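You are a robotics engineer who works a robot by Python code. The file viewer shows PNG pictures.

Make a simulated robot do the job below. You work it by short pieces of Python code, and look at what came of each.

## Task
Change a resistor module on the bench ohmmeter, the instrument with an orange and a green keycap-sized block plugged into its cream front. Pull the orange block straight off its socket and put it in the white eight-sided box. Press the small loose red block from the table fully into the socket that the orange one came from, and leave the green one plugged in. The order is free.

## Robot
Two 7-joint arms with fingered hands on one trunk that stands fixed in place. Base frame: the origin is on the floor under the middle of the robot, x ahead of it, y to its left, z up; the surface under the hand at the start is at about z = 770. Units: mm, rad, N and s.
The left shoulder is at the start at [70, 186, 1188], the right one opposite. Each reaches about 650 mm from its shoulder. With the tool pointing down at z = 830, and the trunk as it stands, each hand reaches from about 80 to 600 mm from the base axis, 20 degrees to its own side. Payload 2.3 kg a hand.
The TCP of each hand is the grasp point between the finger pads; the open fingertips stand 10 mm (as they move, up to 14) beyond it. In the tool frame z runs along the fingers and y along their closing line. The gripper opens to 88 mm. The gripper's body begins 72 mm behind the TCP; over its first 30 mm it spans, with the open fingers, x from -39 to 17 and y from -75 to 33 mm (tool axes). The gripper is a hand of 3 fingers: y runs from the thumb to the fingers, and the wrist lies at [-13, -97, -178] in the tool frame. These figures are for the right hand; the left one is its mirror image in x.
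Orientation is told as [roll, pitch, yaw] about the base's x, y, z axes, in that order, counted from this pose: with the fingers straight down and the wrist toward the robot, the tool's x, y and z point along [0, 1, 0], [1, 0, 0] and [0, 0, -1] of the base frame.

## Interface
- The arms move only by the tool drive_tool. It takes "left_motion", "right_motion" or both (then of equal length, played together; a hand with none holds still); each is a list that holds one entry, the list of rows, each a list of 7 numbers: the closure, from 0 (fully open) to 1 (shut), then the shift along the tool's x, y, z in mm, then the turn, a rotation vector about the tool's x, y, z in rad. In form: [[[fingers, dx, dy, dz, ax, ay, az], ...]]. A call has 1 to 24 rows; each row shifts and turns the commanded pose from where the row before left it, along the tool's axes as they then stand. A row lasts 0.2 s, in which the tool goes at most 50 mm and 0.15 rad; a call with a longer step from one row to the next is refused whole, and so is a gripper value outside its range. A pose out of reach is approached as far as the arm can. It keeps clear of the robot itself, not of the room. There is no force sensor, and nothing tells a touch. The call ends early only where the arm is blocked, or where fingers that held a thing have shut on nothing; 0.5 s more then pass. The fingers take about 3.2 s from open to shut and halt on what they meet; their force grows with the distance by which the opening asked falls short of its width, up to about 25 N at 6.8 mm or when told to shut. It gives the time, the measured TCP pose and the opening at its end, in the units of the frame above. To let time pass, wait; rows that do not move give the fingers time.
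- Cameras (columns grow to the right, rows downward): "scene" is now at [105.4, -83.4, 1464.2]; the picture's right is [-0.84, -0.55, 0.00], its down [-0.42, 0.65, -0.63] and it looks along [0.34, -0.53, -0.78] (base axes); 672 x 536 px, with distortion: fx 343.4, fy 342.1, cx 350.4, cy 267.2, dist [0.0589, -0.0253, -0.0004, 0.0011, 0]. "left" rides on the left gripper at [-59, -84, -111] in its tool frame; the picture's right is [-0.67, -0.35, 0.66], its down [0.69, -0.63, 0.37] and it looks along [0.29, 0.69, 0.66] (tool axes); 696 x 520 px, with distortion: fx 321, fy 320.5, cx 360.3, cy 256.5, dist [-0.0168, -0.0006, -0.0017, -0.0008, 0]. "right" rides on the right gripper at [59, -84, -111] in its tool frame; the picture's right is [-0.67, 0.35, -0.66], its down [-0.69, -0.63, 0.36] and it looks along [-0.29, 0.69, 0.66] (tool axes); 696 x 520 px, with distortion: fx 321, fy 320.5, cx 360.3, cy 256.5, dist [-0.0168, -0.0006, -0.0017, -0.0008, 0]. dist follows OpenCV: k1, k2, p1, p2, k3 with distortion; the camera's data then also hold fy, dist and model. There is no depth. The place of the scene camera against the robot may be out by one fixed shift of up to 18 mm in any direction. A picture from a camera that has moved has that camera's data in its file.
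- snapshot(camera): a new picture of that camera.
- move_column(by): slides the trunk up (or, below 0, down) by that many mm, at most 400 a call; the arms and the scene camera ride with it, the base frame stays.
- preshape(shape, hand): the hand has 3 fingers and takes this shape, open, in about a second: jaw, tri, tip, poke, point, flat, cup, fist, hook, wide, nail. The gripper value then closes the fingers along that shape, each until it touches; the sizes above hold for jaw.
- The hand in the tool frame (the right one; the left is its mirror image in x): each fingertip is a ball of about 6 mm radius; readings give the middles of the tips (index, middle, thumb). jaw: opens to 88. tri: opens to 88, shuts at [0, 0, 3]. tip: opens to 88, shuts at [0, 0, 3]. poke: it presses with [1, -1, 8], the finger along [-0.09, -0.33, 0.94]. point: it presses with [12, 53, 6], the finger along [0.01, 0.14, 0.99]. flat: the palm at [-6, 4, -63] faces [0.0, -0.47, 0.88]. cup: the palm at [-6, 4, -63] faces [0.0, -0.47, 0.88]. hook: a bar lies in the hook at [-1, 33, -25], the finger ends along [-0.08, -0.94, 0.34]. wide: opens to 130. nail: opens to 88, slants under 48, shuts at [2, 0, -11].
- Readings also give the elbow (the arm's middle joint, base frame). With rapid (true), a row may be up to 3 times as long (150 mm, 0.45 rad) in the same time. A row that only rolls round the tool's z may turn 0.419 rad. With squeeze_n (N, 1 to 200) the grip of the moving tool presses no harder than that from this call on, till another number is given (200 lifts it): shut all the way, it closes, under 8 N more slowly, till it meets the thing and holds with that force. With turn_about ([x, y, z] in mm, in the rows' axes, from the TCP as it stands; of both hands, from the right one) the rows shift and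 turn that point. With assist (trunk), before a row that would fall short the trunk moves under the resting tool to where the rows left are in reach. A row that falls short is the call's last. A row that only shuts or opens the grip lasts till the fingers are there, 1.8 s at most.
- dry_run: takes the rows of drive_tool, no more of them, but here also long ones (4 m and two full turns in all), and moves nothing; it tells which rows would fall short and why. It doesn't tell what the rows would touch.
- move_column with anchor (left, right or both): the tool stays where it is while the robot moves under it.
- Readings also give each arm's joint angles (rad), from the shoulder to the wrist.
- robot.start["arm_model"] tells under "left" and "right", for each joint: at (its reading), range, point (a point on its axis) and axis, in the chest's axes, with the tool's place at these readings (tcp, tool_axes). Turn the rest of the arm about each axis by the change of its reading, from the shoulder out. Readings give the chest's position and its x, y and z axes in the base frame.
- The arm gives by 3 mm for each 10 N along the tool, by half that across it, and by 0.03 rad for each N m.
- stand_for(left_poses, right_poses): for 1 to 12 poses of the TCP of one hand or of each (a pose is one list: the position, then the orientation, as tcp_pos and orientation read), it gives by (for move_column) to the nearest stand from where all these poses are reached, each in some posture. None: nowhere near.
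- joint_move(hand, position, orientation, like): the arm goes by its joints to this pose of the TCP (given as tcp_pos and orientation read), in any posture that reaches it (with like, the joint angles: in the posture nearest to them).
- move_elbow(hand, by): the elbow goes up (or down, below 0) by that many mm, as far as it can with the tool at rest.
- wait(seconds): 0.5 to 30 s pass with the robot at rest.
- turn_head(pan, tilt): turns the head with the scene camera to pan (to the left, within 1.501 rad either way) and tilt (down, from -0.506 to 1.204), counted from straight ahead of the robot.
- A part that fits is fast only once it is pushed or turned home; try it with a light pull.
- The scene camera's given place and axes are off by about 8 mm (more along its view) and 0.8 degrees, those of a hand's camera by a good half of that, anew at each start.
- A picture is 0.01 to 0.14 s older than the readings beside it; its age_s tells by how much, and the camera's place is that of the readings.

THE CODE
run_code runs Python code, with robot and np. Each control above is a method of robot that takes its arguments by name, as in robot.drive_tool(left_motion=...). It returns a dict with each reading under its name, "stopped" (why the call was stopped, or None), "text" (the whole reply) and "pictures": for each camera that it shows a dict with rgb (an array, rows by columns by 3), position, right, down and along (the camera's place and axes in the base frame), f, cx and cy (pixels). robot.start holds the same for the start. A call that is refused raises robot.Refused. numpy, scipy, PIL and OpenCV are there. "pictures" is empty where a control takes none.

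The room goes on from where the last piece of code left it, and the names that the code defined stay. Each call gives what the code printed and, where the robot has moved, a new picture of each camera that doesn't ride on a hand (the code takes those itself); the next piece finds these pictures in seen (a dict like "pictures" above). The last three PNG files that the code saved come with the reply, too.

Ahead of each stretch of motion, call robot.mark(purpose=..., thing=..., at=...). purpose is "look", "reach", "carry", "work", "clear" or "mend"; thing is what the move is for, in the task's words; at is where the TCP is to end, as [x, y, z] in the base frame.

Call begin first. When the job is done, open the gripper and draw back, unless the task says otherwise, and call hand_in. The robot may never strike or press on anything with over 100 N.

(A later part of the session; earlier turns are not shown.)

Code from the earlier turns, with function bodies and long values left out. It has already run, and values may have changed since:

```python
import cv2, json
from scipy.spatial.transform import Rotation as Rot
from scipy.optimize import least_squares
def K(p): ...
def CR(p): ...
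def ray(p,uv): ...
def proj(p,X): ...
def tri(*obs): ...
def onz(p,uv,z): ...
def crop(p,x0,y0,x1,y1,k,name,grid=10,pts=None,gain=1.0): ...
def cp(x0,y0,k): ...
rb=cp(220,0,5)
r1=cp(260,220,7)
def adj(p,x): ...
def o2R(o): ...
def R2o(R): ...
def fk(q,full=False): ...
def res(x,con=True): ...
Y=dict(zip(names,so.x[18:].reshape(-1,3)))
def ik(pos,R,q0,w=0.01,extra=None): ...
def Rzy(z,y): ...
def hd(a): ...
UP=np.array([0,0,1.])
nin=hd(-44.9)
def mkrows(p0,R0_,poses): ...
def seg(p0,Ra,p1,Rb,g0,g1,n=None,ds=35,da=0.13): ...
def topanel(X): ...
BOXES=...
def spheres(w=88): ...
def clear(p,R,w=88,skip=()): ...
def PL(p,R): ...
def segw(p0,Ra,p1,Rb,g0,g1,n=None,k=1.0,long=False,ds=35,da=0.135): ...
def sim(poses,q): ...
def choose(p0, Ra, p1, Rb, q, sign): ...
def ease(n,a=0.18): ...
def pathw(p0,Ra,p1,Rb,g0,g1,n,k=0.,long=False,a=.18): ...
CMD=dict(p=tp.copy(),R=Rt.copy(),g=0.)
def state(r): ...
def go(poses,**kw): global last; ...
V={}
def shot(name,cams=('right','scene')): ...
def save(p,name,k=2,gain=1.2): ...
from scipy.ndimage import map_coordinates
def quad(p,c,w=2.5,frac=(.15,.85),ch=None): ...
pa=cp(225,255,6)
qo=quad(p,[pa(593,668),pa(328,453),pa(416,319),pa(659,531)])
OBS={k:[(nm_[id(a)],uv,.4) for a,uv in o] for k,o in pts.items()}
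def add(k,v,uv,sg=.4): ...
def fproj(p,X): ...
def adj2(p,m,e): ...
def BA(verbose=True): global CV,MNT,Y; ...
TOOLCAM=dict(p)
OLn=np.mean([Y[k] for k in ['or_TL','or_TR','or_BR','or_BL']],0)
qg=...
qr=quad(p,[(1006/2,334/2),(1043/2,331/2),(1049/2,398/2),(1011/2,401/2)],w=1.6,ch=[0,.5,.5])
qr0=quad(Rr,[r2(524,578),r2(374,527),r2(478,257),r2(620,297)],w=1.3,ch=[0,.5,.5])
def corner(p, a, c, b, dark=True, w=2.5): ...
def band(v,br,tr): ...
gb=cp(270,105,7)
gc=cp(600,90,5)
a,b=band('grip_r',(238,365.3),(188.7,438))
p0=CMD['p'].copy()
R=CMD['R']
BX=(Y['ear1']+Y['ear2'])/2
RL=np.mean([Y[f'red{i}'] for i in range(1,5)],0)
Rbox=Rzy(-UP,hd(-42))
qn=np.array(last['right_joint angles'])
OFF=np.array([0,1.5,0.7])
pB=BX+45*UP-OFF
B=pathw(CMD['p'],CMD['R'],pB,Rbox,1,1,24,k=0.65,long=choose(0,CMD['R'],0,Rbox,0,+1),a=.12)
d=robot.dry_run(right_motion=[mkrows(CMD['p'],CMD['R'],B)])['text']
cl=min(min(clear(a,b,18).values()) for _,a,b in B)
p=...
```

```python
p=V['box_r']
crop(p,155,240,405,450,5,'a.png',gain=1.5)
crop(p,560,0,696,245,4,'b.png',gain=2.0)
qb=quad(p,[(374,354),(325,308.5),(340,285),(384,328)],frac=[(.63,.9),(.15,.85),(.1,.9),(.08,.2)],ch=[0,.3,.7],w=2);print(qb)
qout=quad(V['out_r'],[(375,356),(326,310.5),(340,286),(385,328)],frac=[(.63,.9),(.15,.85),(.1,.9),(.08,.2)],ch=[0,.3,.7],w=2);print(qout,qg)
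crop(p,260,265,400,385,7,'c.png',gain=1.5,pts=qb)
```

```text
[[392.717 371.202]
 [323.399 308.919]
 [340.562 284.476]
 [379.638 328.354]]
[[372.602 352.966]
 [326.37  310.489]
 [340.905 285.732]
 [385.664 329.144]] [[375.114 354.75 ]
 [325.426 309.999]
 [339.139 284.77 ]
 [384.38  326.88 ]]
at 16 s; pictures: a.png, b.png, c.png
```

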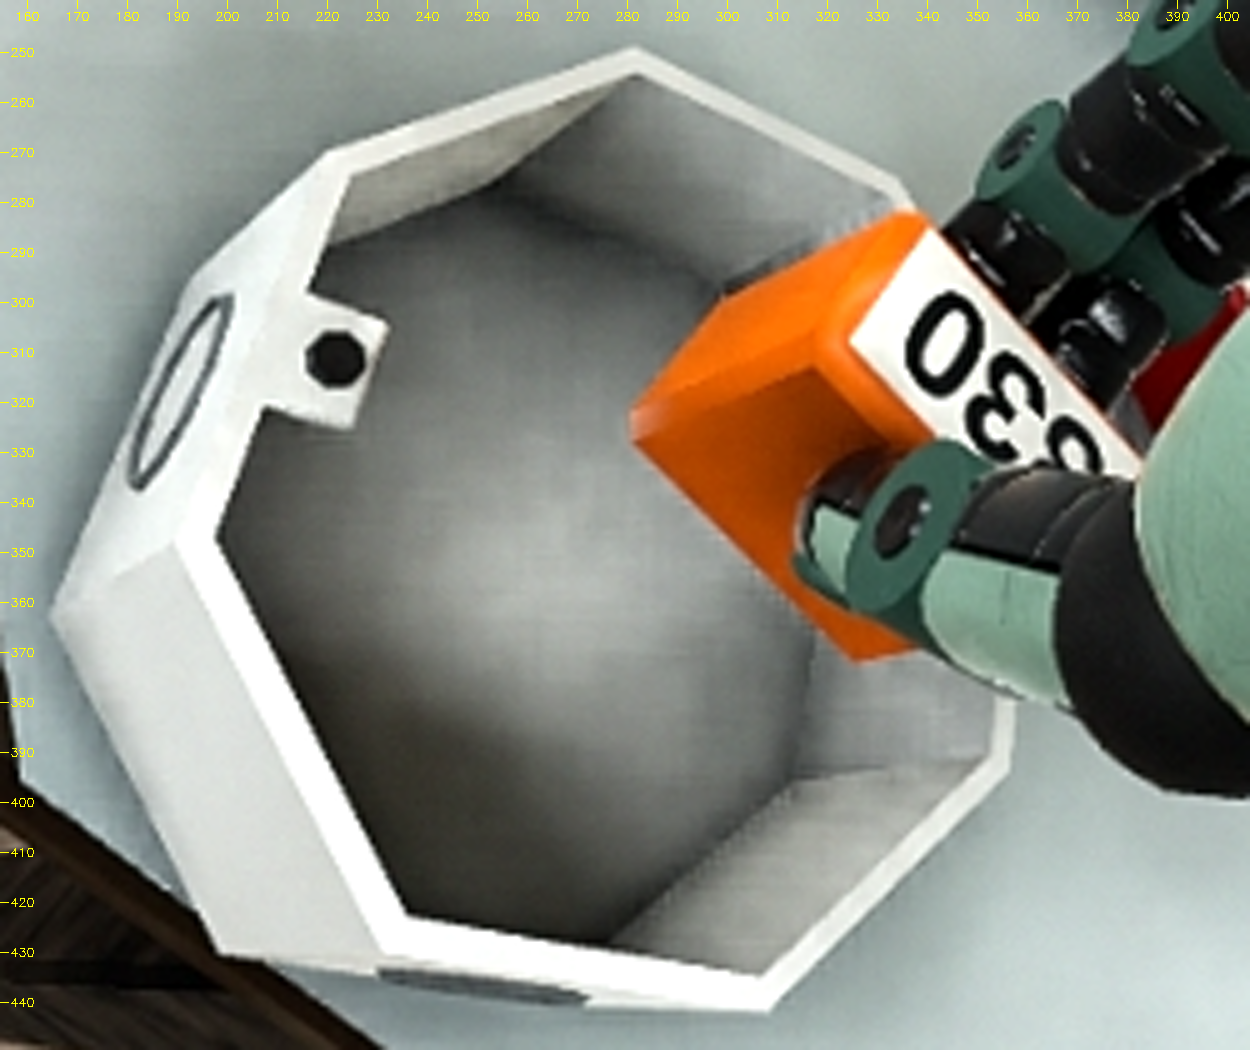

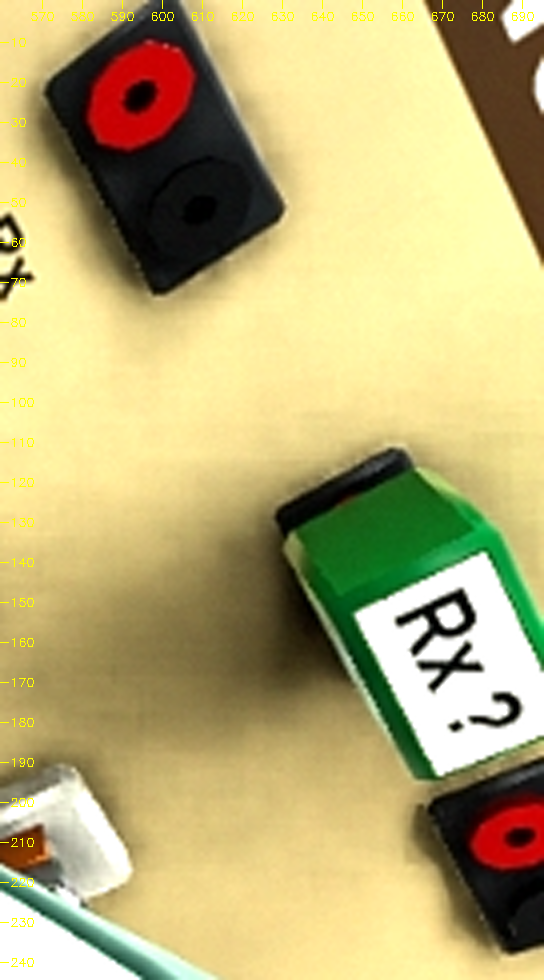

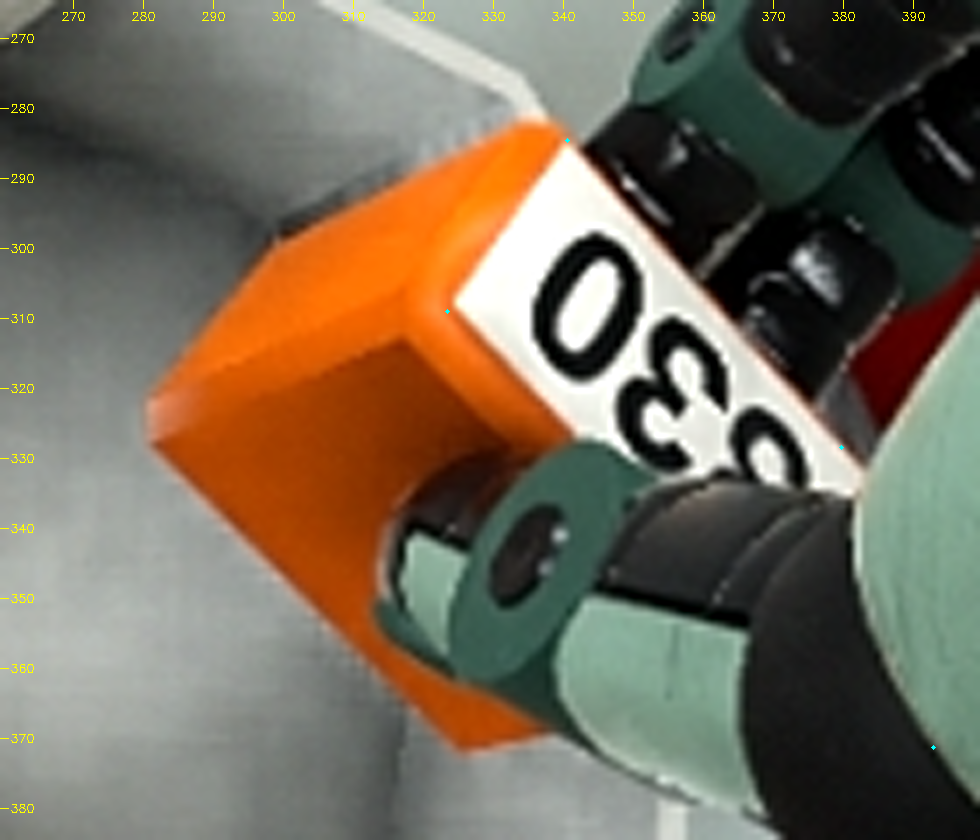

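```python
ba=cp(155,240,5);bb=cp(560,0,4)
add('ear1','box_r',ba(336,359),.4)
add('gr_TL','box_r',bb(485,551));add('gr_BL','box_r',bb(354,614));add('gr_BR','box_r',bb(439,777))
add('jackR','box_r',bb(520,836));add('jackR','out_r',pa(385,627))
po=V['out_r'];a,b=band('out_r',(208.5,377.3),(163,438));add('bandBR','out_r',a,.25);add('bandTR','out_r',b,.25)
add('screwBR','out_r',(684.5/2-.5,358.5/2-.5),.5);add('bolt1','out_r',(638/2-.5,324.5/2-.5),.5);add('bolt2','out_r',(565.5/2-.5,395/2-.5),.5);add('ear2','out_r',(1218.5/2-.5,387.5/2-.5),.5)
add('rxR','box_r',bb(140,96));add('rxR','out_r',(868.5/2-.5,947/2-.5),.5);add('rxR','grip_r',(959/2-.5,951/2-.5),.5);add('rxR','r0',rb(453,1003),.6)
add('spot2','box_r',(552/2-.5,302/2-.5),1.2);add('spot','box_r',(471/2-.5,185/2-.5),1.2)
add('gr_TR','out_r',pa(858,889),.4)
for k in ['gr_TL','gr_TR','gr_BL','gr_BR','or_TL','or_TR','or_BL','or_BR']: OBS[k]=[(v,uv,.7 if v in('s0','r0') else sg) for v,uv,sg in OBS[k]]
BA()
def below(p,top,uv):
    o,d=ray(p,uv);t=((top-o)[:2]@d[:2])/(d[:2]@d[:2]);return o+t*d
c=CV['box_r'];zr=Y['ear1'][2]-.3
for nm,a,b in [('outer',ba(175,540),ba(50,615)),('outer',ba(388,952),ba(220,955)),('inner',ba(636,73),ba(492,185)),('inner',ba(992,760),ba(793,782))]:
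    t=onz(c,a,zr);print(nm,t,below(c,t,b))
```

```text
cost 22.860268142304804 mount [ 1.515 -2.479  1.306 -0.002  0.008  0.008] +- [0.53  0.498 1.791 0.001 0.001 0.002]
{'box_r': [-0.3, 0.1, 0.6], 'grip_r': [0.7, -0.1, -0.6], 'l0': [0.0, 0.1, 0.1], 'out_r': [-0.3, -0.5, 0.0], 'pre_r': [0.1, 0.3, -0.1], 'pre_s': [-0.0, 0.0, -0.0], 'r0': [-0.2, 0.2, 0.0], 's0': [0.1, -0.1, -0.0]}
screwBR [ 267.4 -560.9  825.5] [[0.0, 0.2], [0.1, 0.2], [-0.1, 0.1], [-0.0, -0.0], [0.2, 0.1]]
screwTL [ 604.2 -225.7 1060.4] [[-0.0, 0.1], [0.2, -0.0], [0.1, 0.1], [-0.0, -0.0]]
screwBL [ 604.2 -225.8  825.5] [[-0.0, 0.2], [0.2, -0.1], [-0.1, 0.2]]
bandTL [ 596.2 -234.3 1060.4] [[-0.0, 0.0], [-0.0, -0.2], [0.1, -0.1]]
bandBL [ 596.1 -234.3 1028.7] [[0.1, -0.1], [-0.0, -0.1], [-0.1, -0.0]]
bandBR [ 275.9 -553.4 1028.7] [[-0.1, 0.1], [-0.0, -0.1], [0.0, -0.0], [-0.0, -0.0], [-0.0, 0.0]]
dispBL [ 582.  -244.6  959. ] [[0.2, -0.2], [-0.2, 0.2], [-0.2, 0.0]]
dispBR [ 484.6 -342.9  958.9] [[0.1, -0.1], [-0.1, -0.1], [0.0, -0.1]]
or_TL [ 272.7 -497.7 1005.3] [[0.5, 0.1], [0.3, -0.3], [0.0, -0.0]]
or_TR [ 250.5 -519.4 1005.4] [[0.1, -0.1], [0.4, -0.5], [0.0, -0.1], [-0.0, 0.0]]
or_BR [ 250.6 -519.5  990.3] [[-0.7, -0.2], [0.1, 0.1], [-0.1, 0.1], [0.0, -0.1]]
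or_BL [ 272.5 -497.6  990.3] [[-0.3, 0.1], [-0.3, 0.4], [-0.0, -0.1], [-0.0, 0.5]]
gr_TL [ 318.5 -452.2 1005.2] [[0.3, 0.1], [0.1, -0.1], [0.1, -0.0]]
gr_TR [ 296.7 -473.9 1005. ] [[-0.0, -0.1], [-0.0, 0.0], [0.0, 0.0]]
gr_BR [ 296.2 -474.   990.1] [[-0.3, -0.6], [-0.4, 0.2], [0.0, 0.0]]
gr_BL [ 318.3 -452.   990. ] [[-0.2, -0.4], [-0.2, 0.0], [0.0, 0.0]]
red1 [ 300.2 -439.6  806. ] [[-0.3, 0.2], [-0.0, 0.1], [-0.1, 0.2]]
red2 [ 269.9 -450.1  808.6] [[-0.1, 0.2], [0.0, -0.0], [0.1, 0.0]]
red3 [ 265.5 -435.7  806.8] [[-0.1, 0.1], [-0.0, 0.1], [-0.1, 0.1]]
red4 [ 293.8 -425.4  809.1] [[0.5, -0.2], [0.0, -0.2], [0.1, -0.3]]
ear1 [ 276.2 -269.   819.8] [[0.2, 0.1], [0.2, -0.1], [0.1, 0.2], [-0.0, 0.0]]
ear2 [ 244.2 -346.5  819.8] [[0.2, 0.1], [-0.2, 0.2], [0.1, 0.3], [-0.3, 0.0], [0.2, -0.1]]
spot [ 483.7 -310.1  774.4] [[-0.4, 0.2], [0.1, 0.0], [1.0, 0.4]]
spot2 [ 433.6 -343.6  772. ] [[-0.1, -0.3], [-0.1, -0.1], [-0.1, 1.2]]
bandTR [ 276.2 -553.6 1060.5] [[-0.0, 0.0], [-0.0, -0.1], [-0.0, -0.0], [0.0, -0.0]]
bolt1 [ 279.7 -609.9  777.1] [[0.1, -0.1], [0.1, -0.0], [0.1, 0.0], [-0.3, -0.0]]
bolt2 [ 336.6 -666.7  777.1] [[-0.1, 0.0], [0.0, 0.0], [0.1, -0.0], [0.0, -0.0]]
screwTR [ 267.4 -561.  1060.6] [[0.1, 0.0], [0.0, 0.0], [0.0, 0.1]]
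jackR [ 292.7 -526.4  997.7] [[-0.0, 0.0], [-0.0, 0.0]]
rxR [ 395.3 -424.1  997.7] [[-0.0, -0.1], [-0.3, -0.1], [0.2, 0.1], [-0.4, 0.6]]
outer [ 260.283 -253.893  819.524] [ 260.173 -253.949  774.154]
outer [ 222.194 -270.084  819.524] [ 222.124 -270.066  772.724]
inner [ 310.495 -307.039  819.524] [ 310.197 -307.26   778.678]
inner [ 224.233 -342.966  819.524] [ 224.936 -343.03   776.871]
at 16 s; pictures: none, as the robot has not moved
```

```python
TC=adj2(TOOLCAM,MNT['right'],np.zeros(6))
BX=(Y['ear1']+Y['ear2'])/2;RL=np.mean([Y[f'red{i}'] for i in range(1,5)],0)
OLn=np.mean([Y[k] for k in ['or_TL','or_TR','or_BR','or_BL']],0)
d=Y['bandBL']+Y['bandTL']-Y['bandBR']-Y['bandTR'];yawP=np.degrees(np.arctan2(d[1],d[0]));ul=hd(yawP);nin=hd(yawP-90)
PO=OLn+nin*((Y['bandBR']-OLn)@nin);print(yawP,topanel([OLn,RL,Y['jackR']]))
cs=adj2(V['box_s'],MNT['scene'],np.zeros(6));pp=V['box_r']
for uv in [(338.5,332),(352,325.5)]:
    for h in (40,60,80): print(h,pp['tR'].T@(onz(cs,uv,pp['tp'][2]+h)-pp['tp']))
for nm,uv in [('dip',(739/2,505/2)),('pip',(797/2,457/2)),('mcp',(935/2,395/2))]:
    o,dd=ray(TC,uv);print(nm,[np.round(o+dd*(x-o[0])/dd[0]).tolist() for x in (11,14,17,20)])
print('fuse',topanel(tri((CV['r0'],r1(142,273)),(CV['box_r'],(1071/2,342/2)))[0]),topanel(tri((CV['r0'],r1(88,278)),(CV['box_r'],(1007/2,358/2)))[0]))
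pD=np.array([BX[0],BX[1],802.])
robot.mark(purpose='carry',thing='orange block',at=list(map(float,pD)))
p0=CMD['p'].copy();R=CMD['R'];p1=pD-OFF
r=go([(1.,p0+(p1-p0)*t,R) for t in (.12,.36,.62,.82,.94,1)]+[(.58,p1,R)])
shot('drop',('right',));save(V['drop_r'],'a.png')
```

```text
44.91363648665937 [[  0.     41.824 997.838]
 [ 64.762  77.332 807.662]
 [  9.45    7.193 997.721]]
40 [ 11.92   40.698 -40.18 ]
60 [ 13.71   30.222 -60.125]
80 [ 15.5    19.746 -80.069]
40 [-14.504  47.029 -40.265]
60 [-11.752  36.323 -60.206]
80 [ -8.999  25.617 -80.147]
dip [[11.0, 33.0, -10.0], [14.0, 26.0, -17.0], [17.0, 19.0, -23.0], [20.0, 12.0, -29.0]]
pip [[11.0, 42.0, -27.0], [14.0, 34.0, -32.0], [17.0, 27.0, -38.0], [20.0, 19.0, -43.0]]
mcp [[11.0, 34.0, -66.0], [14.0, 26.0, -69.0], [17.0, 19.0, -72.0], [20.0, 12.0, -75.0]]
fuse [[ 97.53   25.914 933.457]] [[104.202  25.586 912.959]]
stopped None t 18.4 pos [ 259.  -307.2  800.7] err [-1.2  2.  -0.6] [ 0.003  0.    -0.001] w 36.6 tips [[5.0, 25.2, 3.9], [-9.5, 23.5, 2.9], [0.3, -25.9, 2.1]] q [2.679, 2.096, -0.436, 2.19, -0.103, 1.278, -1.389] elbow [31.3, -378.3, 1068.9] chest [3.3, -2.7, 1188.5]
at 18 s; pictures: scene, a.png
```

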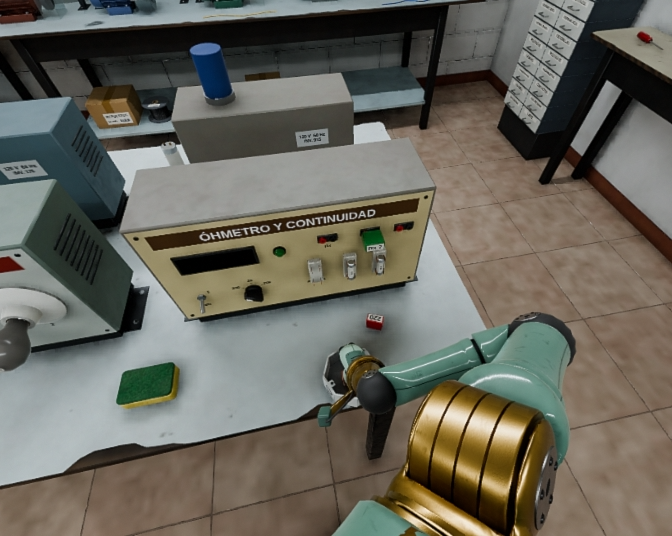

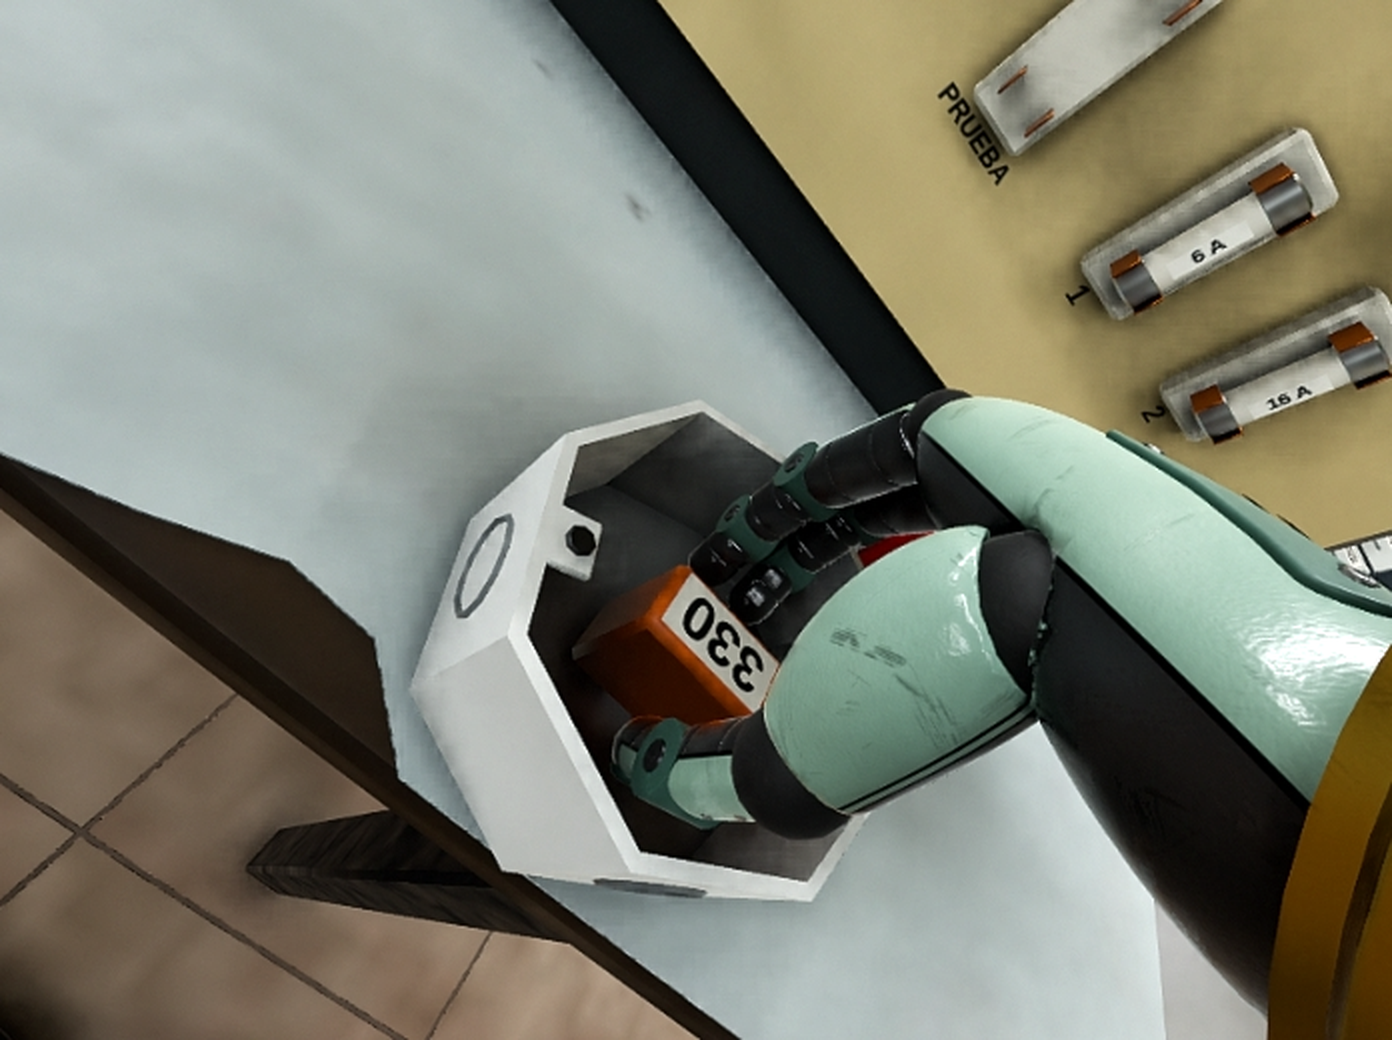

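```python
Rred=Rzy(-UP,hd(-70.4))
p0=CMD['p'].copy();Ra=CMD['R'];pR=np.array([RL[0],RL[1],828.])-OFF
rv=Rot.from_matrix(Ra.T@Rred).as_rotvec()
A=[]
for t,z in [(0,808),(0,824),(.04,839),(.18,847),(.4,848),(.64,845),(.84,839),(.96,832),(1,pR[2])]:
    q=p0+(pR-p0)*t;q[2]=z;A.append((.58,q,Ra@Rot.from_rotvec(rv*t).as_matrix()))
d=robot.dry_run(right_motion=[mkrows(CMD['p'],CMD['R'],A+[(.58,pR-33*UP,Rred)])])['text'];print(d)
if d.startswith('every'):
    robot.mark(purpose='reach',thing='red block',at=[float(RL[0]),float(RL[1]),796.])
    r=go(A)
    shot('rpre');p=V['rpre_r'];save(p,'a.png');crop(p,240,255,420,415,6,'b.png',gain=1.5)
```

```text
every row is in reach
right fingertips at the last pose, as now bent (base frame): [[295.0, -460.0, 792.0], [281.0, -464.0, 792.0], [273.0, -415.0, 793.0]]
stopped None t 20.7 pos [ 280.4 -436.3  827.1] err [-2.   2.9 -0.2] [ 0.002 -0.    -0.   ] w 37.4 tips [[5.0, 25.2, 3.9], [-9.9, 24.2, 2.7], [0.3, -25.9, 2.1]] q [2.679, 1.902, -0.141, 1.908, 0.347, 1.251, -1.239] elbow [57.8, -402.1, 1105.9] chest [3.7, -3.5, 1188.8]
at 21 s; pictures: scene, a.png, b.png
```

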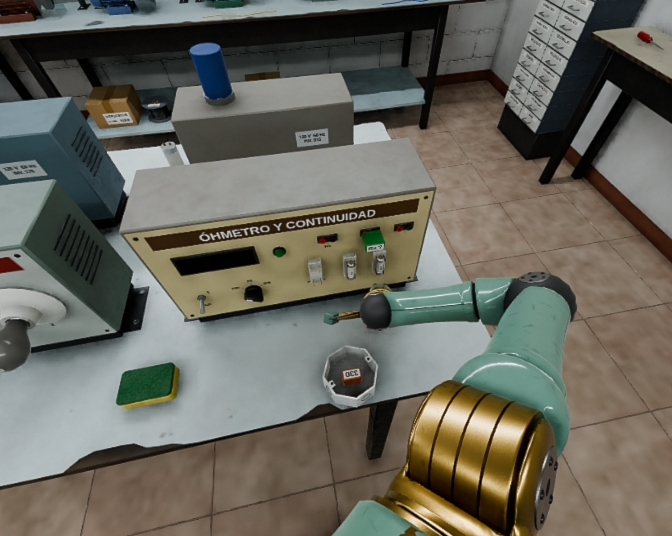

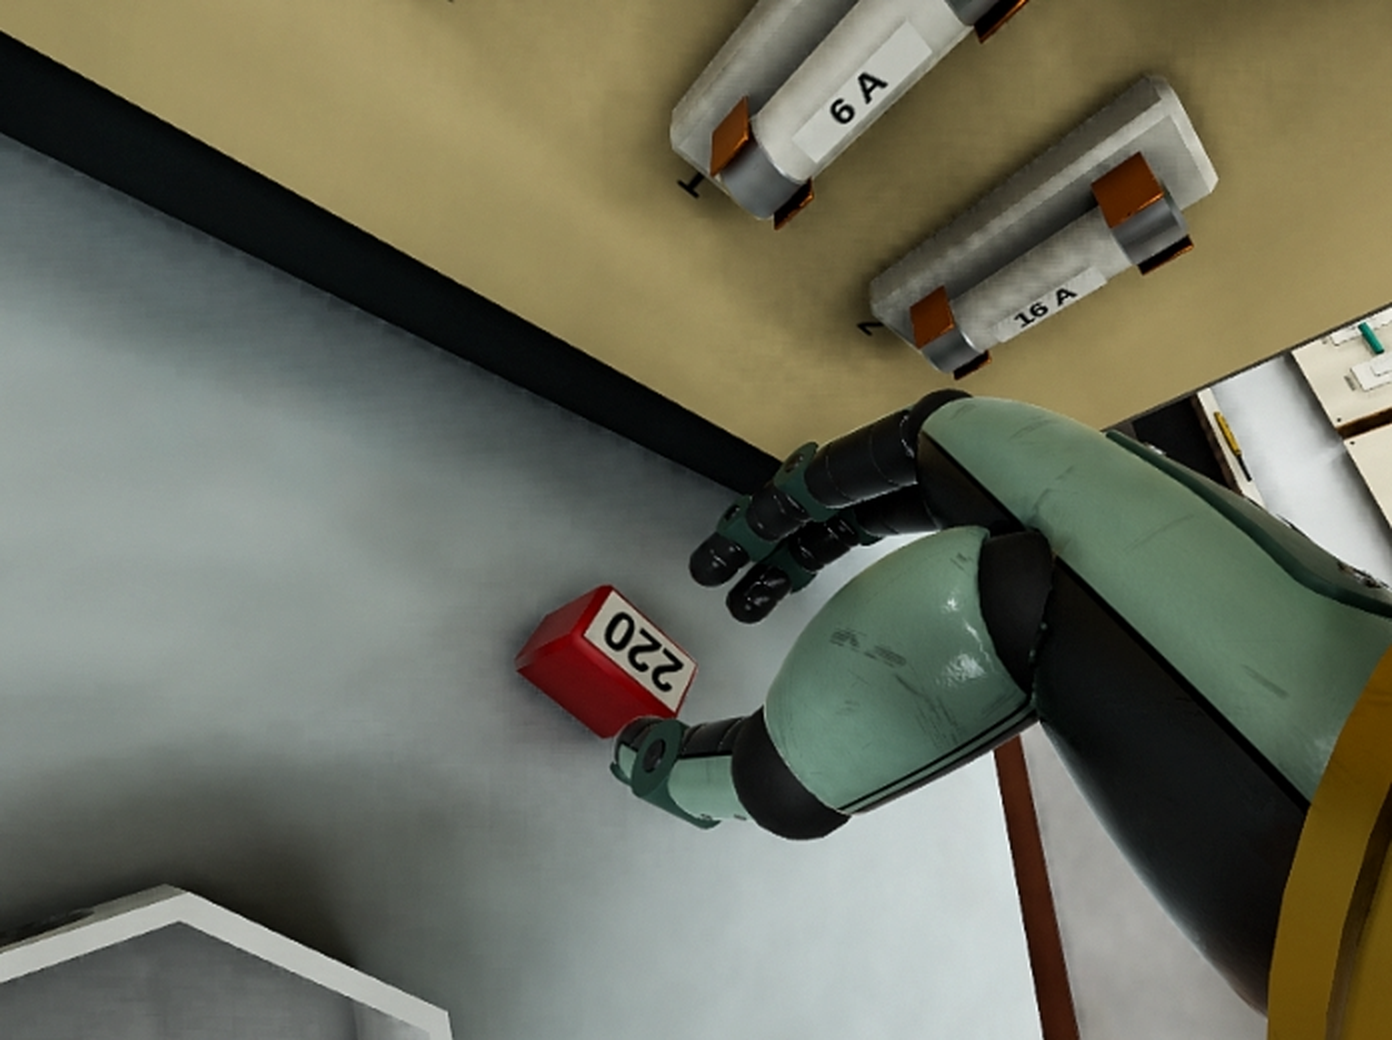

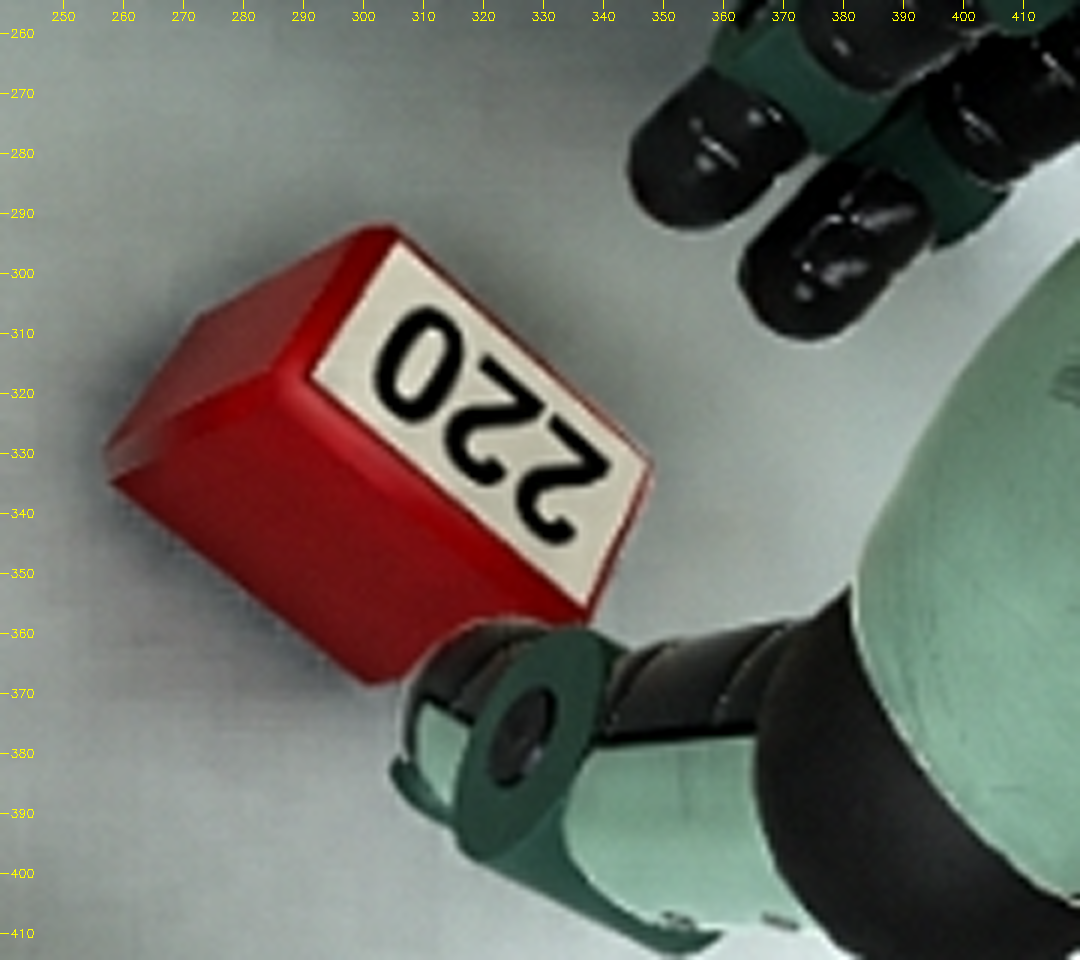

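```python
p=V['rpre_r'];ra=cp(240,255,6)
qrp=quad(p,[ra(585,609),ra(308,376),ra(399,240),ra(651,464)],ch=[0,.5,.5],w=2);print(qrp)
for k,uv in zip(['red3','red4','red1','red2'],qrp): add(k,'rpre_r',uv,.25)
add('ear1','drop_r',(580.5/2-.5,541.5/2-.5),.5)
BA(False);TC=adj2(TOOLCAM,MNT['right'],np.zeros(6))
for k in ['red3','red4','red1','red2']: print(Y[k])
LAB=np.array([[-15.5,-7.5,0],[15.5,-7.5,0],[15.5,7.5,0],[-15.5,7.5,0]])
def fitlab(q,free=(0,0,1),idx=(0,1,2,3)):
    def f(x):
        Rb=Rot.from_rotvec(x[3:]).as_matrix()
        return np.r_[np.concatenate([fproj(TC,x[:3]+Rb@LAB[i])-q[i] for i in idx])/.2,x[3:]/np.where(free,1,.001)]
    so=least_squares(f,np.zeros(6));return np.round(so.x[:3],2),np.round(np.degrees(so.x[3:]),2),round(so.cost,2)
print('red',fitlab(qrp),fitlab(qrp,(1,1,1)))
print('orange pre',fitlab(qo,(0,0,0)),fitlab(qo,(1,1,1)))
print('orange grip',fitlab(qg,(0,0,0),(1,2,3)))
def toolpose(c):
    R=c['M'].T@TC['M'];return c['position']-R@TC['position'],R
RL=np.mean([Y[f'red{i}'] for i in range(1,5)],0);OLn=np.mean([Y[k] for k in ['or_TL','or_TR','or_BR','or_BL']],0)
for v,Xw in [('rpre_r',RL),('pre_r',OLn),('grip_r',OLn),('out_r',OLn)]:
    t,R=toolpose(CV[v]);print(v,t,R.T@(Xw-t))
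print('tips pred',[(fproj(TC,t)-[240,255]+.5)*6 for t in p['tips']])
```

```text
[[336.831 355.786]
 [291.324 317.203]
 [305.779 294.47 ]
 [347.453 331.964]]
cost 25.29871987820283 mount [ 1.586 -2.521  2.429 -0.002  0.008  0.008] +- [0.503 0.442 1.481 0.001 0.001 0.002]
{'box_r': [0.1, 0.7, 0.4], 'drop_r': [-0.3, -0.2, 0.0], 'grip_r': [0.8, -0.2, -0.6], 'l0': [0.0, 0.1, 0.1], 'out_r': [-0.3, -0.5, -0.0], 'pre_r': [0.1, 0.3, -0.1], 'pre_s': [-0.0, 0.0, -0.0], 'r0': [-0.2, 0.2, 0.0], 'rpre_r': [-0.2, -0.2, 0.2], 's0': [0.1, -0.1, -0.0]}
[ 266.322 -436.02   806.054]
[ 295.643 -425.441  806.37 ]
[ 300.713 -440.039  805.755]
[ 271.516 -450.269  805.82 ]
red (array([ 1.83,  3.42, 20.63]), array([0.  , 0.01, 0.1 ]), np.float64(1.29)) (array([ 2.08,  3.03, 20.02]), array([ 0.5 ,  0.72, -0.21]), np.float64(0.25))
orange pre (array([-1.05,  1.96, 34.96]), array([-0.  ,  0.01,  0.01]), np.float64(1.11)) (array([-0.86,  1.67, 34.46]), array([-0.09,  0.74, -0.13]), np.float64(0.09))
orange grip (array([-0.55,  1.03, -5.8 ]), array([-0.  , -0.01, -0.03]), np.float64(1.65))
rpre_r [ 280.699 -435.167  826.895] [ 1.719  3.594 20.894]
pre_r [ 236.805 -484.953  998.996] [-1.102  2.033 35.08 ]
grip_r [ 266.993 -513.696  997.193] [-0.185  0.3   -6.595]
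out_r [ 239.704 -487.065  996.638] [-0.575 -0.331 31.531]
tips pred [array([684.431, 157.397]), array([805.499, 273.127]), array([480.833, 713.609])]
at 21 s; pictures: none, as the robot has not moved
```

```python
d=Y['bandBL']+Y['bandTL']-Y['bandBR']-Y['bandTR'];yawP=np.degrees(np.arctan2(d[1],d[0]));ul=hd(yawP);nin=hd(yawP-90);PO=OLn+nin*((Y['bandBR']-OLn)@nin)
def spheres(w=88):
    h=w/2+6
    return [((5,h,2),7),((-9,h,3),7),((0,-h,2),8),((8,h*.5+26,-33),11),((-12,h*.5+26,-33),11),((0,-h*.7-18,-25),13),((8,24,-68),12),((-12,24,-68),12),((0,-30,-55),20),((-8,-10,-95),35),((-13,-50,-118),40),((-13,-97,-178),50),((59,-84,-111),30),((10,0,15),12),((-10,0,15),12)]
BOXES['fuses']=([33,0,880],[175,28,950])
pRG=CMD['p']+CMD['R']@np.array([2.8,3.1,32.5])
pL=pRG+28*UP-8*nin
Rins=Rzy(nin,-UP);pIns=OLn+12*nin-OFF;pPI=pIns-18*nin
qn=np.array(last['right_joint angles'])
for lg in (False,True):
    D=pathw(pL,Rred,pPI,Rins,.8,.8,12,k=.8,long=lg,a=.01)
    print('long',lg);sim(D,qn)
    print(robot.dry_run(right_motion=[mkrows(CMD['p'],CMD['R'],[(.6,pRG,Rred),(.8,pL,Rred)]+D+[(.8,pIns+8*nin,Rins),(.6,pIns-45*nin,Rins)])])['text'])
```

```text
long False
[ 283. -432.  832.] [ 2.57  1.96  0.02  1.91  0.36  1.21 -1.1 ] 0.0 [  41. -397. 1103.] {'meter': 40, 'green': 48, 'orange': 81, 'fuses': 17, 'table': 33}
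[ 287. -430.  842.] [ 2.46  2.06  0.2   1.96  0.37  1.2  -1.  ] 0.0 [  22. -389. 1094.] {'meter': 44, 'green': 48, 'orange': 80, 'fuses': 17, 'table': 43}
[ 291. -430.  855.] [ 2.42  2.17  0.34  2.01  0.38  1.19 -0.9 ] 0.0 [   4. -379. 1082.] {'meter': 47, 'green': 45, 'orange': 81, 'fuses': 19, 'table': 55}
[ 294. -432.  869.] [ 2.41  2.27  0.44  2.05  0.39  1.18 -0.8 ] 0.0 [ -10. -366. 1070.] {'meter': 49, 'green': 34, 'orange': 83, 'fuses': 23, 'table': 70}
[ 297. -437.  885.] [ 2.41  2.38  0.53  2.09  0.4   1.18 -0.7 ] 0.0 [ -21. -352. 1058.] {'meter': 42, 'green': 34, 'orange': 85, 'fuses': 14, 'table': 87}
[ 298. -443.  901.] [ 2.44  2.48  0.61  2.12  0.42  1.18 -0.6 ] 0.0 [ -28. -336. 1045.] {'meter': 35, 'green': 42, 'orange': 79, 'fuses': 7, 'table': 104}
[ 297. -451.  918.] [ 2.45  2.55  0.68  2.16  0.43  1.17 -0.46] 0.0 [ -33. -325. 1038.] {'meter': 29, 'green': 40, 'orange': 80, 'fuses': 1, 'table': 122}
[ 294. -461.  935.] [ 2.4   2.55  0.72  2.19  0.44  1.12 -0.22] 0.0 [ -41. -326. 1044.] {'meter': 24, 'green': 25, 'orange': 59, 'fuses': -4, 'table': 132}
[ 289. -472.  952.] [2.35 2.55 0.77 2.22 0.44 1.09 0.03] 0.0 [ -48. -327. 1050.] {'meter': 20, 'green': 14, 'orange': 37, 'fuses': -7, 'table': 144}
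[ 281. -483.  968.] [2.3  2.55 0.82 2.25 0.43 1.06 0.28] 0.0 [ -54. -327. 1056.] {'meter': 18, 'green': 3, 'orange': 18, 'fuses': 3, 'table': 156}
[ 271. -495.  983.] [2.26 2.55 0.86 2.28 0.42 1.04 0.54] 0.0 [ -60. -328. 1062.] {'meter': 18, 'green': 8, 'orange': 10, 'fuses': 19, 'table': 169}
[ 258. -506.  996.] [2.22 2.55 0.91 2.31 0.4  1.04 0.8 ] 0.0 [ -65. -329. 1068.] {'meter': 20, 'green': 26, 'orange': 12, 'fuses': 36, 'table': 182}
every row is in reach
right fingertips at the last pose, as now bent (base frame): [[237.0, -492.0, 971.0], [248.0, -481.0, 972.0], [240.0, -488.0, 1021.0]]
long True
[ 264. -448.  835.] [ 2.69  1.81 -0.21  1.91  0.35  1.26 -1.43] 0.0 [  63. -406. 1125.] {'meter': 38, 'green': 41, 'orange': 76, 'fuses': 14, 'table': 36}
[ 250. -461.  849.] [ 2.65  1.69 -0.25  1.95  0.36  1.27 -1.58] 0.0 [  73. -412. 1149.] {'meter': 40, 'green': 34, 'orange': 70, 'fuses': 12, 'table': 49}
[ 240. -474.  866.] [ 2.6   1.55 -0.3   2.    0.35  1.26 -1.71] 0.0 [  87. -414. 1175.] {'meter': 38, 'green': 29, 'orange': 67, 'fuses': 12, 'table': 66}
[ 233. -487.  884.] [ 2.56  1.41 -0.35  2.04  0.33  1.25 -1.83] 0.0 [ 102. -412. 1199.] {'meter': 36, 'green': 27, 'orange': 66, 'fuses': 11, 'table': 84}
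[ 230. -499.  902.] [ 2.52  1.28 -0.42  2.08  0.28  1.23 -1.95] 0.0 [ 119. -407. 1221.] {'meter': 36, 'green': 27, 'orange': 64, 'fuses': 11, 'table': 104}
[ 231. -509.  921.] [ 2.49  1.16 -0.48  2.13  0.22  1.21 -2.06] 0.0 [ 135. -399. 1241.] {'meter': 36, 'green': 30, 'orange': 58, 'fuses': 11, 'table': 125}
[ 234. -516.  939.] [ 2.45  1.04 -0.54  2.17  0.14  1.19 -2.17] 0.0 [ 151. -389. 1256.] {'meter': 31, 'green': 33, 'orange': 47, 'fuses': 13, 'table': 142}
[ 239. -519.  955.] [ 2.41  0.93 -0.61  2.2   0.05  1.18 -2.27] 0.0 [ 168. -376. 1269.] {'meter': 23, 'green': 36, 'orange': 28, 'fuses': 16, 'table': 150}
[ 245. -520.  970.] [ 2.36  0.83 -0.68  2.24 -0.06  1.17 -2.37] 0.0 [ 183. -363. 1278.] {'meter': 17, 'green': 34, 'orange': 13, 'fuses': 21, 'table': 158}
[ 250. -518.  981.] [ 2.31  0.73 -0.76  2.26 -0.18  1.18 -2.47] 0.0 [ 198. -350. 1283.] {'meter': 15, 'green': 35, 'orange': 7, 'fuses': 28, 'table': 166}
[ 255. -513.  990.] [ 2.25  0.65 -0.83  2.29 -0.31  1.19 -2.57] 0.0 [ 212. -337. 1284.] {'meter': 15, 'green': 36, 'orange': 7, 'fuses': 35, 'table': 174}
[ 258. -506.  996.] [ 2.19  0.57 -0.91  2.31 -0.43  1.22 -2.69] 0.0 [ 226. -324. 1282.] {'meter': 20, 'green': 26, 'orange': 12, 'fuses': 36, 'table': 182}
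every row is in reach
right fingertips at the last pose, as now bent (base frame): [[237.0, -492.0, 971.0], [248.0, -481.0, 972.0], [240.0, -487.0, 1021.0]]
at 21 s; pictures: scene
```

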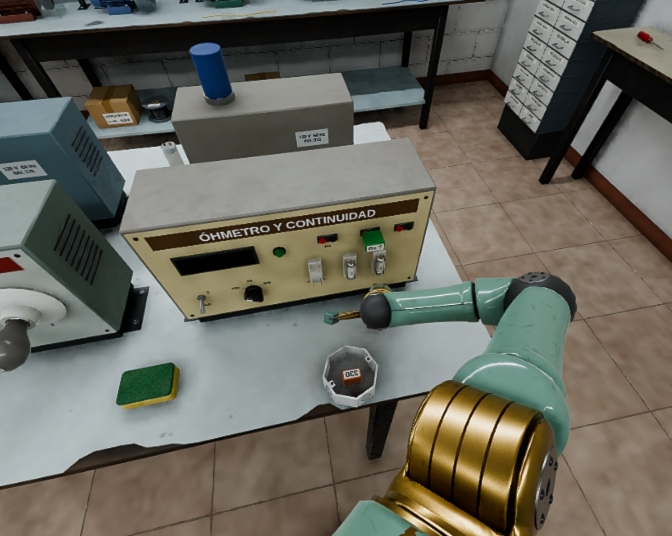

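```python
p0=CMD['p'].copy();R=CMD['R']
A=[(g,p0+R@np.array([2.8*a,3.1*a,32.5*t]),R) for g,a,t in [(.58,.5,.18),(.6,1,.52),(.63,1,.84),(.66,1,1.)]]
A.append((1.,A[-1][1],R))
r=go(A)
shot('rgrip',('right',));p=V['rgrip_r'];crop(p,260,255,420,395,7,'b.png',gain=1.6)
```

```text
stopped None t 23.2 pos [ 283.3 -439.7  792.9] err [-2.7  1.5 -1.9] [ 0.002  0.002 -0.   ] w 13.9 tips [[3.3, 10.6, 2.1], [-8.7, 11.2, 2.4], [-0.4, -16.1, 1.9]] q [2.822, 2.037, -0.267, 1.745, 0.257, 1.187, -1.304] elbow [59.0, -388.1, 1079.1] chest [3.8, -3.5, 1188.8]
at 23 s; pictures: scene, b.png
```

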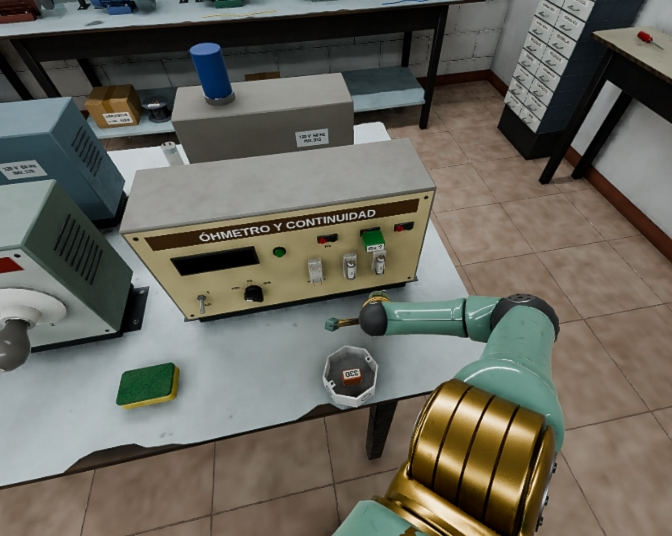

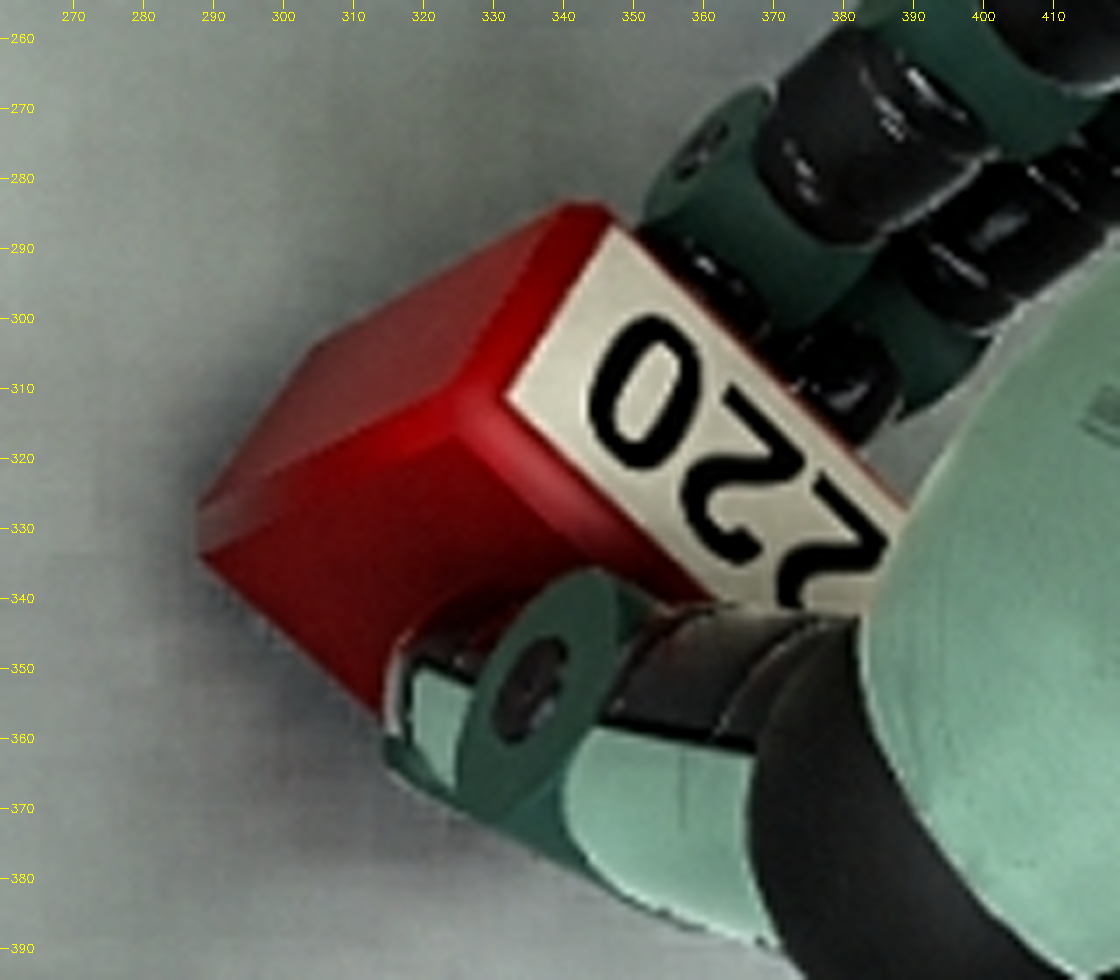

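```python
OFF=np.array([-.5,2.,0.3])
pIns=OLn+12*nin-OFF;pPI=pIns-24*nin
p0=CMD['p'].copy();Ra=CMD['R']
pL=p0+22*UP-4*nin
D=[(1.,p0+7*UP,Ra),(1.,pL,Ra)]
n=22;ts=ease(n,.1)
for t,(g,q,R) in zip(ts,pathw(pL,Ra,pPI,Rins,1,1,n,k=.3,a=.1)):
    D.append((1.,q-nin*22*np.sin(np.pi*t**1.3)-ul*8*np.sin(np.pi*t),R))
rows=mkrows(p0,Ra,D);print(max(np.linalg.norm(r[4:]) for r in rows))
sim([(.8,a,b) for _,a,b in D[1::2]],np.array(last['right_joint angles']))
d=robot.dry_run(right_motion=[rows])['text'];print(d)
cl=min(min(clear(a,b,18,skip=('table',)).values()) for _,a,b in D);print(cl)
if d.startswith('every') and cl>=14:
    robot.mark(purpose='carry',thing='red block',at=list(map(float,pPI+OFF)))
    r=go(D)
    shot('ins0');p=V['ins0_r'];save(p,'a.png');crop(p,240,255,420,415,6,'b.png',gain=1.6);crop(V['ins0_s'],350,190,470,310,8,'c.png',gain=1.3)
```

```text
0.14050927171585598
[ 283. -438.  817.] [ 2.77  1.96 -0.21  1.82  0.33  1.22 -1.29] 0.0 [  57. -395. 1096.] {'meter': 33, 'green': 53, 'orange': 84, 'fuses': 12, 'table': 20}
[ 281. -439.  825.] [ 2.61  1.94 -0.05  1.87  0.36  1.19 -1.17] 0.0 [  46. -398. 1104.] {'meter': 36, 'green': 49, 'orange': 79, 'fuses': 16, 'table': 27}
[ 275. -441.  841.] [ 2.39  2.09  0.28  1.95  0.37  1.17 -1.08] 0.0 [  12. -387. 1094.] {'meter': 44, 'green': 49, 'orange': 78, 'fuses': 17, 'table': 42}
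[ 270. -442.  858.] [ 2.31  2.25  0.48  2.03  0.4   1.14 -1.  ] 0.0 [ -18. -370. 1082.] {'meter': 54, 'green': 43, 'orange': 84, 'fuses': 29, 'table': 58}
[ 265. -444.  876.] [ 2.28  2.4   0.62  2.09  0.43  1.12 -0.9 ] 0.0 [ -41. -349. 1070.] {'meter': 60, 'green': 45, 'orange': 89, 'fuses': 33, 'table': 77}
[ 261. -448.  894.] [ 2.28  2.54  0.72  2.15  0.47  1.11 -0.79] 0.0 [ -56. -327. 1058.] {'meter': 59, 'green': 55, 'orange': 89, 'fuses': 31, 'table': 97}
[ 257. -454.  913.] [ 2.18  2.55  0.77  2.2   0.5   1.02 -0.49] 0.0 [ -70. -327. 1072.] {'meter': 56, 'green': 63, 'orange': 87, 'fuses': 28, 'table': 118}
[ 255. -461.  932.] [ 2.1   2.55  0.82  2.25  0.49  0.95 -0.16] 0.0 [ -79. -327. 1084.] {'meter': 51, 'green': 48, 'orange': 67, 'fuses': 23, 'table': 131}
[ 254. -471.  951.] [2.06 2.55 0.85 2.28 0.46 0.91 0.15] 0.0 [ -83. -328. 1091.] {'meter': 45, 'green': 34, 'orange': 49, 'fuses': 20, 'table': 143}
[ 254. -483.  969.] [2.07 2.55 0.88 2.31 0.42 0.92 0.45] 0.0 [ -82. -328. 1090.] {'meter': 37, 'green': 20, 'orange': 33, 'fuses': 20, 'table': 157}
[ 254. -495.  987.] [2.13 2.55 0.9  2.32 0.39 0.98 0.71] 0.0 [ -76. -328. 1082.] {'meter': 29, 'green': 20, 'orange': 21, 'fuses': 31, 'table': 173}
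[ 254. -502.  997.] [2.18 2.55 0.92 2.33 0.38 1.03 0.83] 0.0 [ -70. -329. 1074.] {'meter': 25, 'green': 26, 'orange': 17, 'fuses': 39, 'table': 182}
every row is in reach
right fingertips at the last pose, as now bent (base frame): [[254.0, -506.0, 986.0], [262.0, -496.0, 986.0], [255.0, -503.0, 1013.0]]
11
at 23 s; pictures: scene
```

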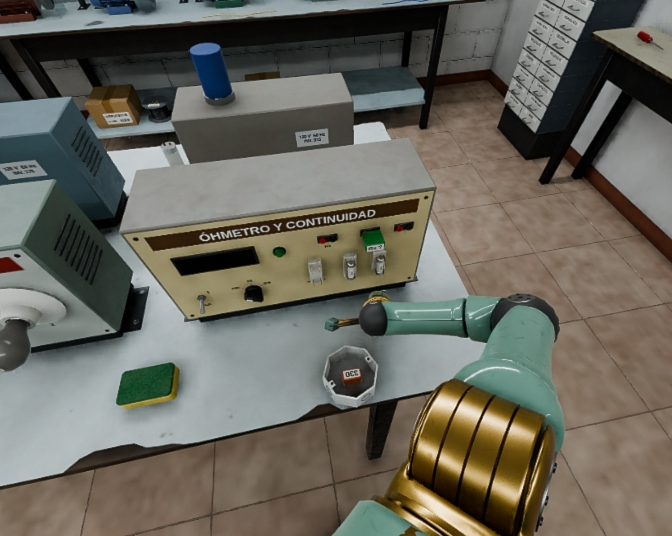

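```python
print([min(clear(a,b,18,skip=('table',)).values()) for _,a,b in D])
robot.mark(purpose='carry',thing='red block',at=list(map(float,pPI+OFF)))
r=go(D)
shot('ins0');p=V['ins0_r'];save(p,'a.png');crop(p,240,255,420,415,6,'b.png',gain=1.6);crop(V['ins0_s'],350,190,470,310,8,'c.png',gain=1.3)
```

```text
[11, 12, 13, 16, 16, 17, 22, 29, 37, 33, 32, 31, 29, 28, 25, 23, 21, 20, 21, 20, 17, 20, 18, 17]
stopped None t 28.5 pos [ 254.9 -501.   997.1] err [0.4 1.4 0.5] [-0.001  0.003 -0.003] w 13.1 tips [[3.3, 10.6, 2.1], [-9.5, 10.9, 3.4], [-1.5, -15.5, 2.5]] q [1.887, 2.396, 0.96, 2.365, 0.291, 0.949, 1.169] elbow [-72.6, -353.9, 1125.3] chest [1.3, -2.9, 1186.8]
at 28 s; pictures: scene, a.png, b.png, c.png
```

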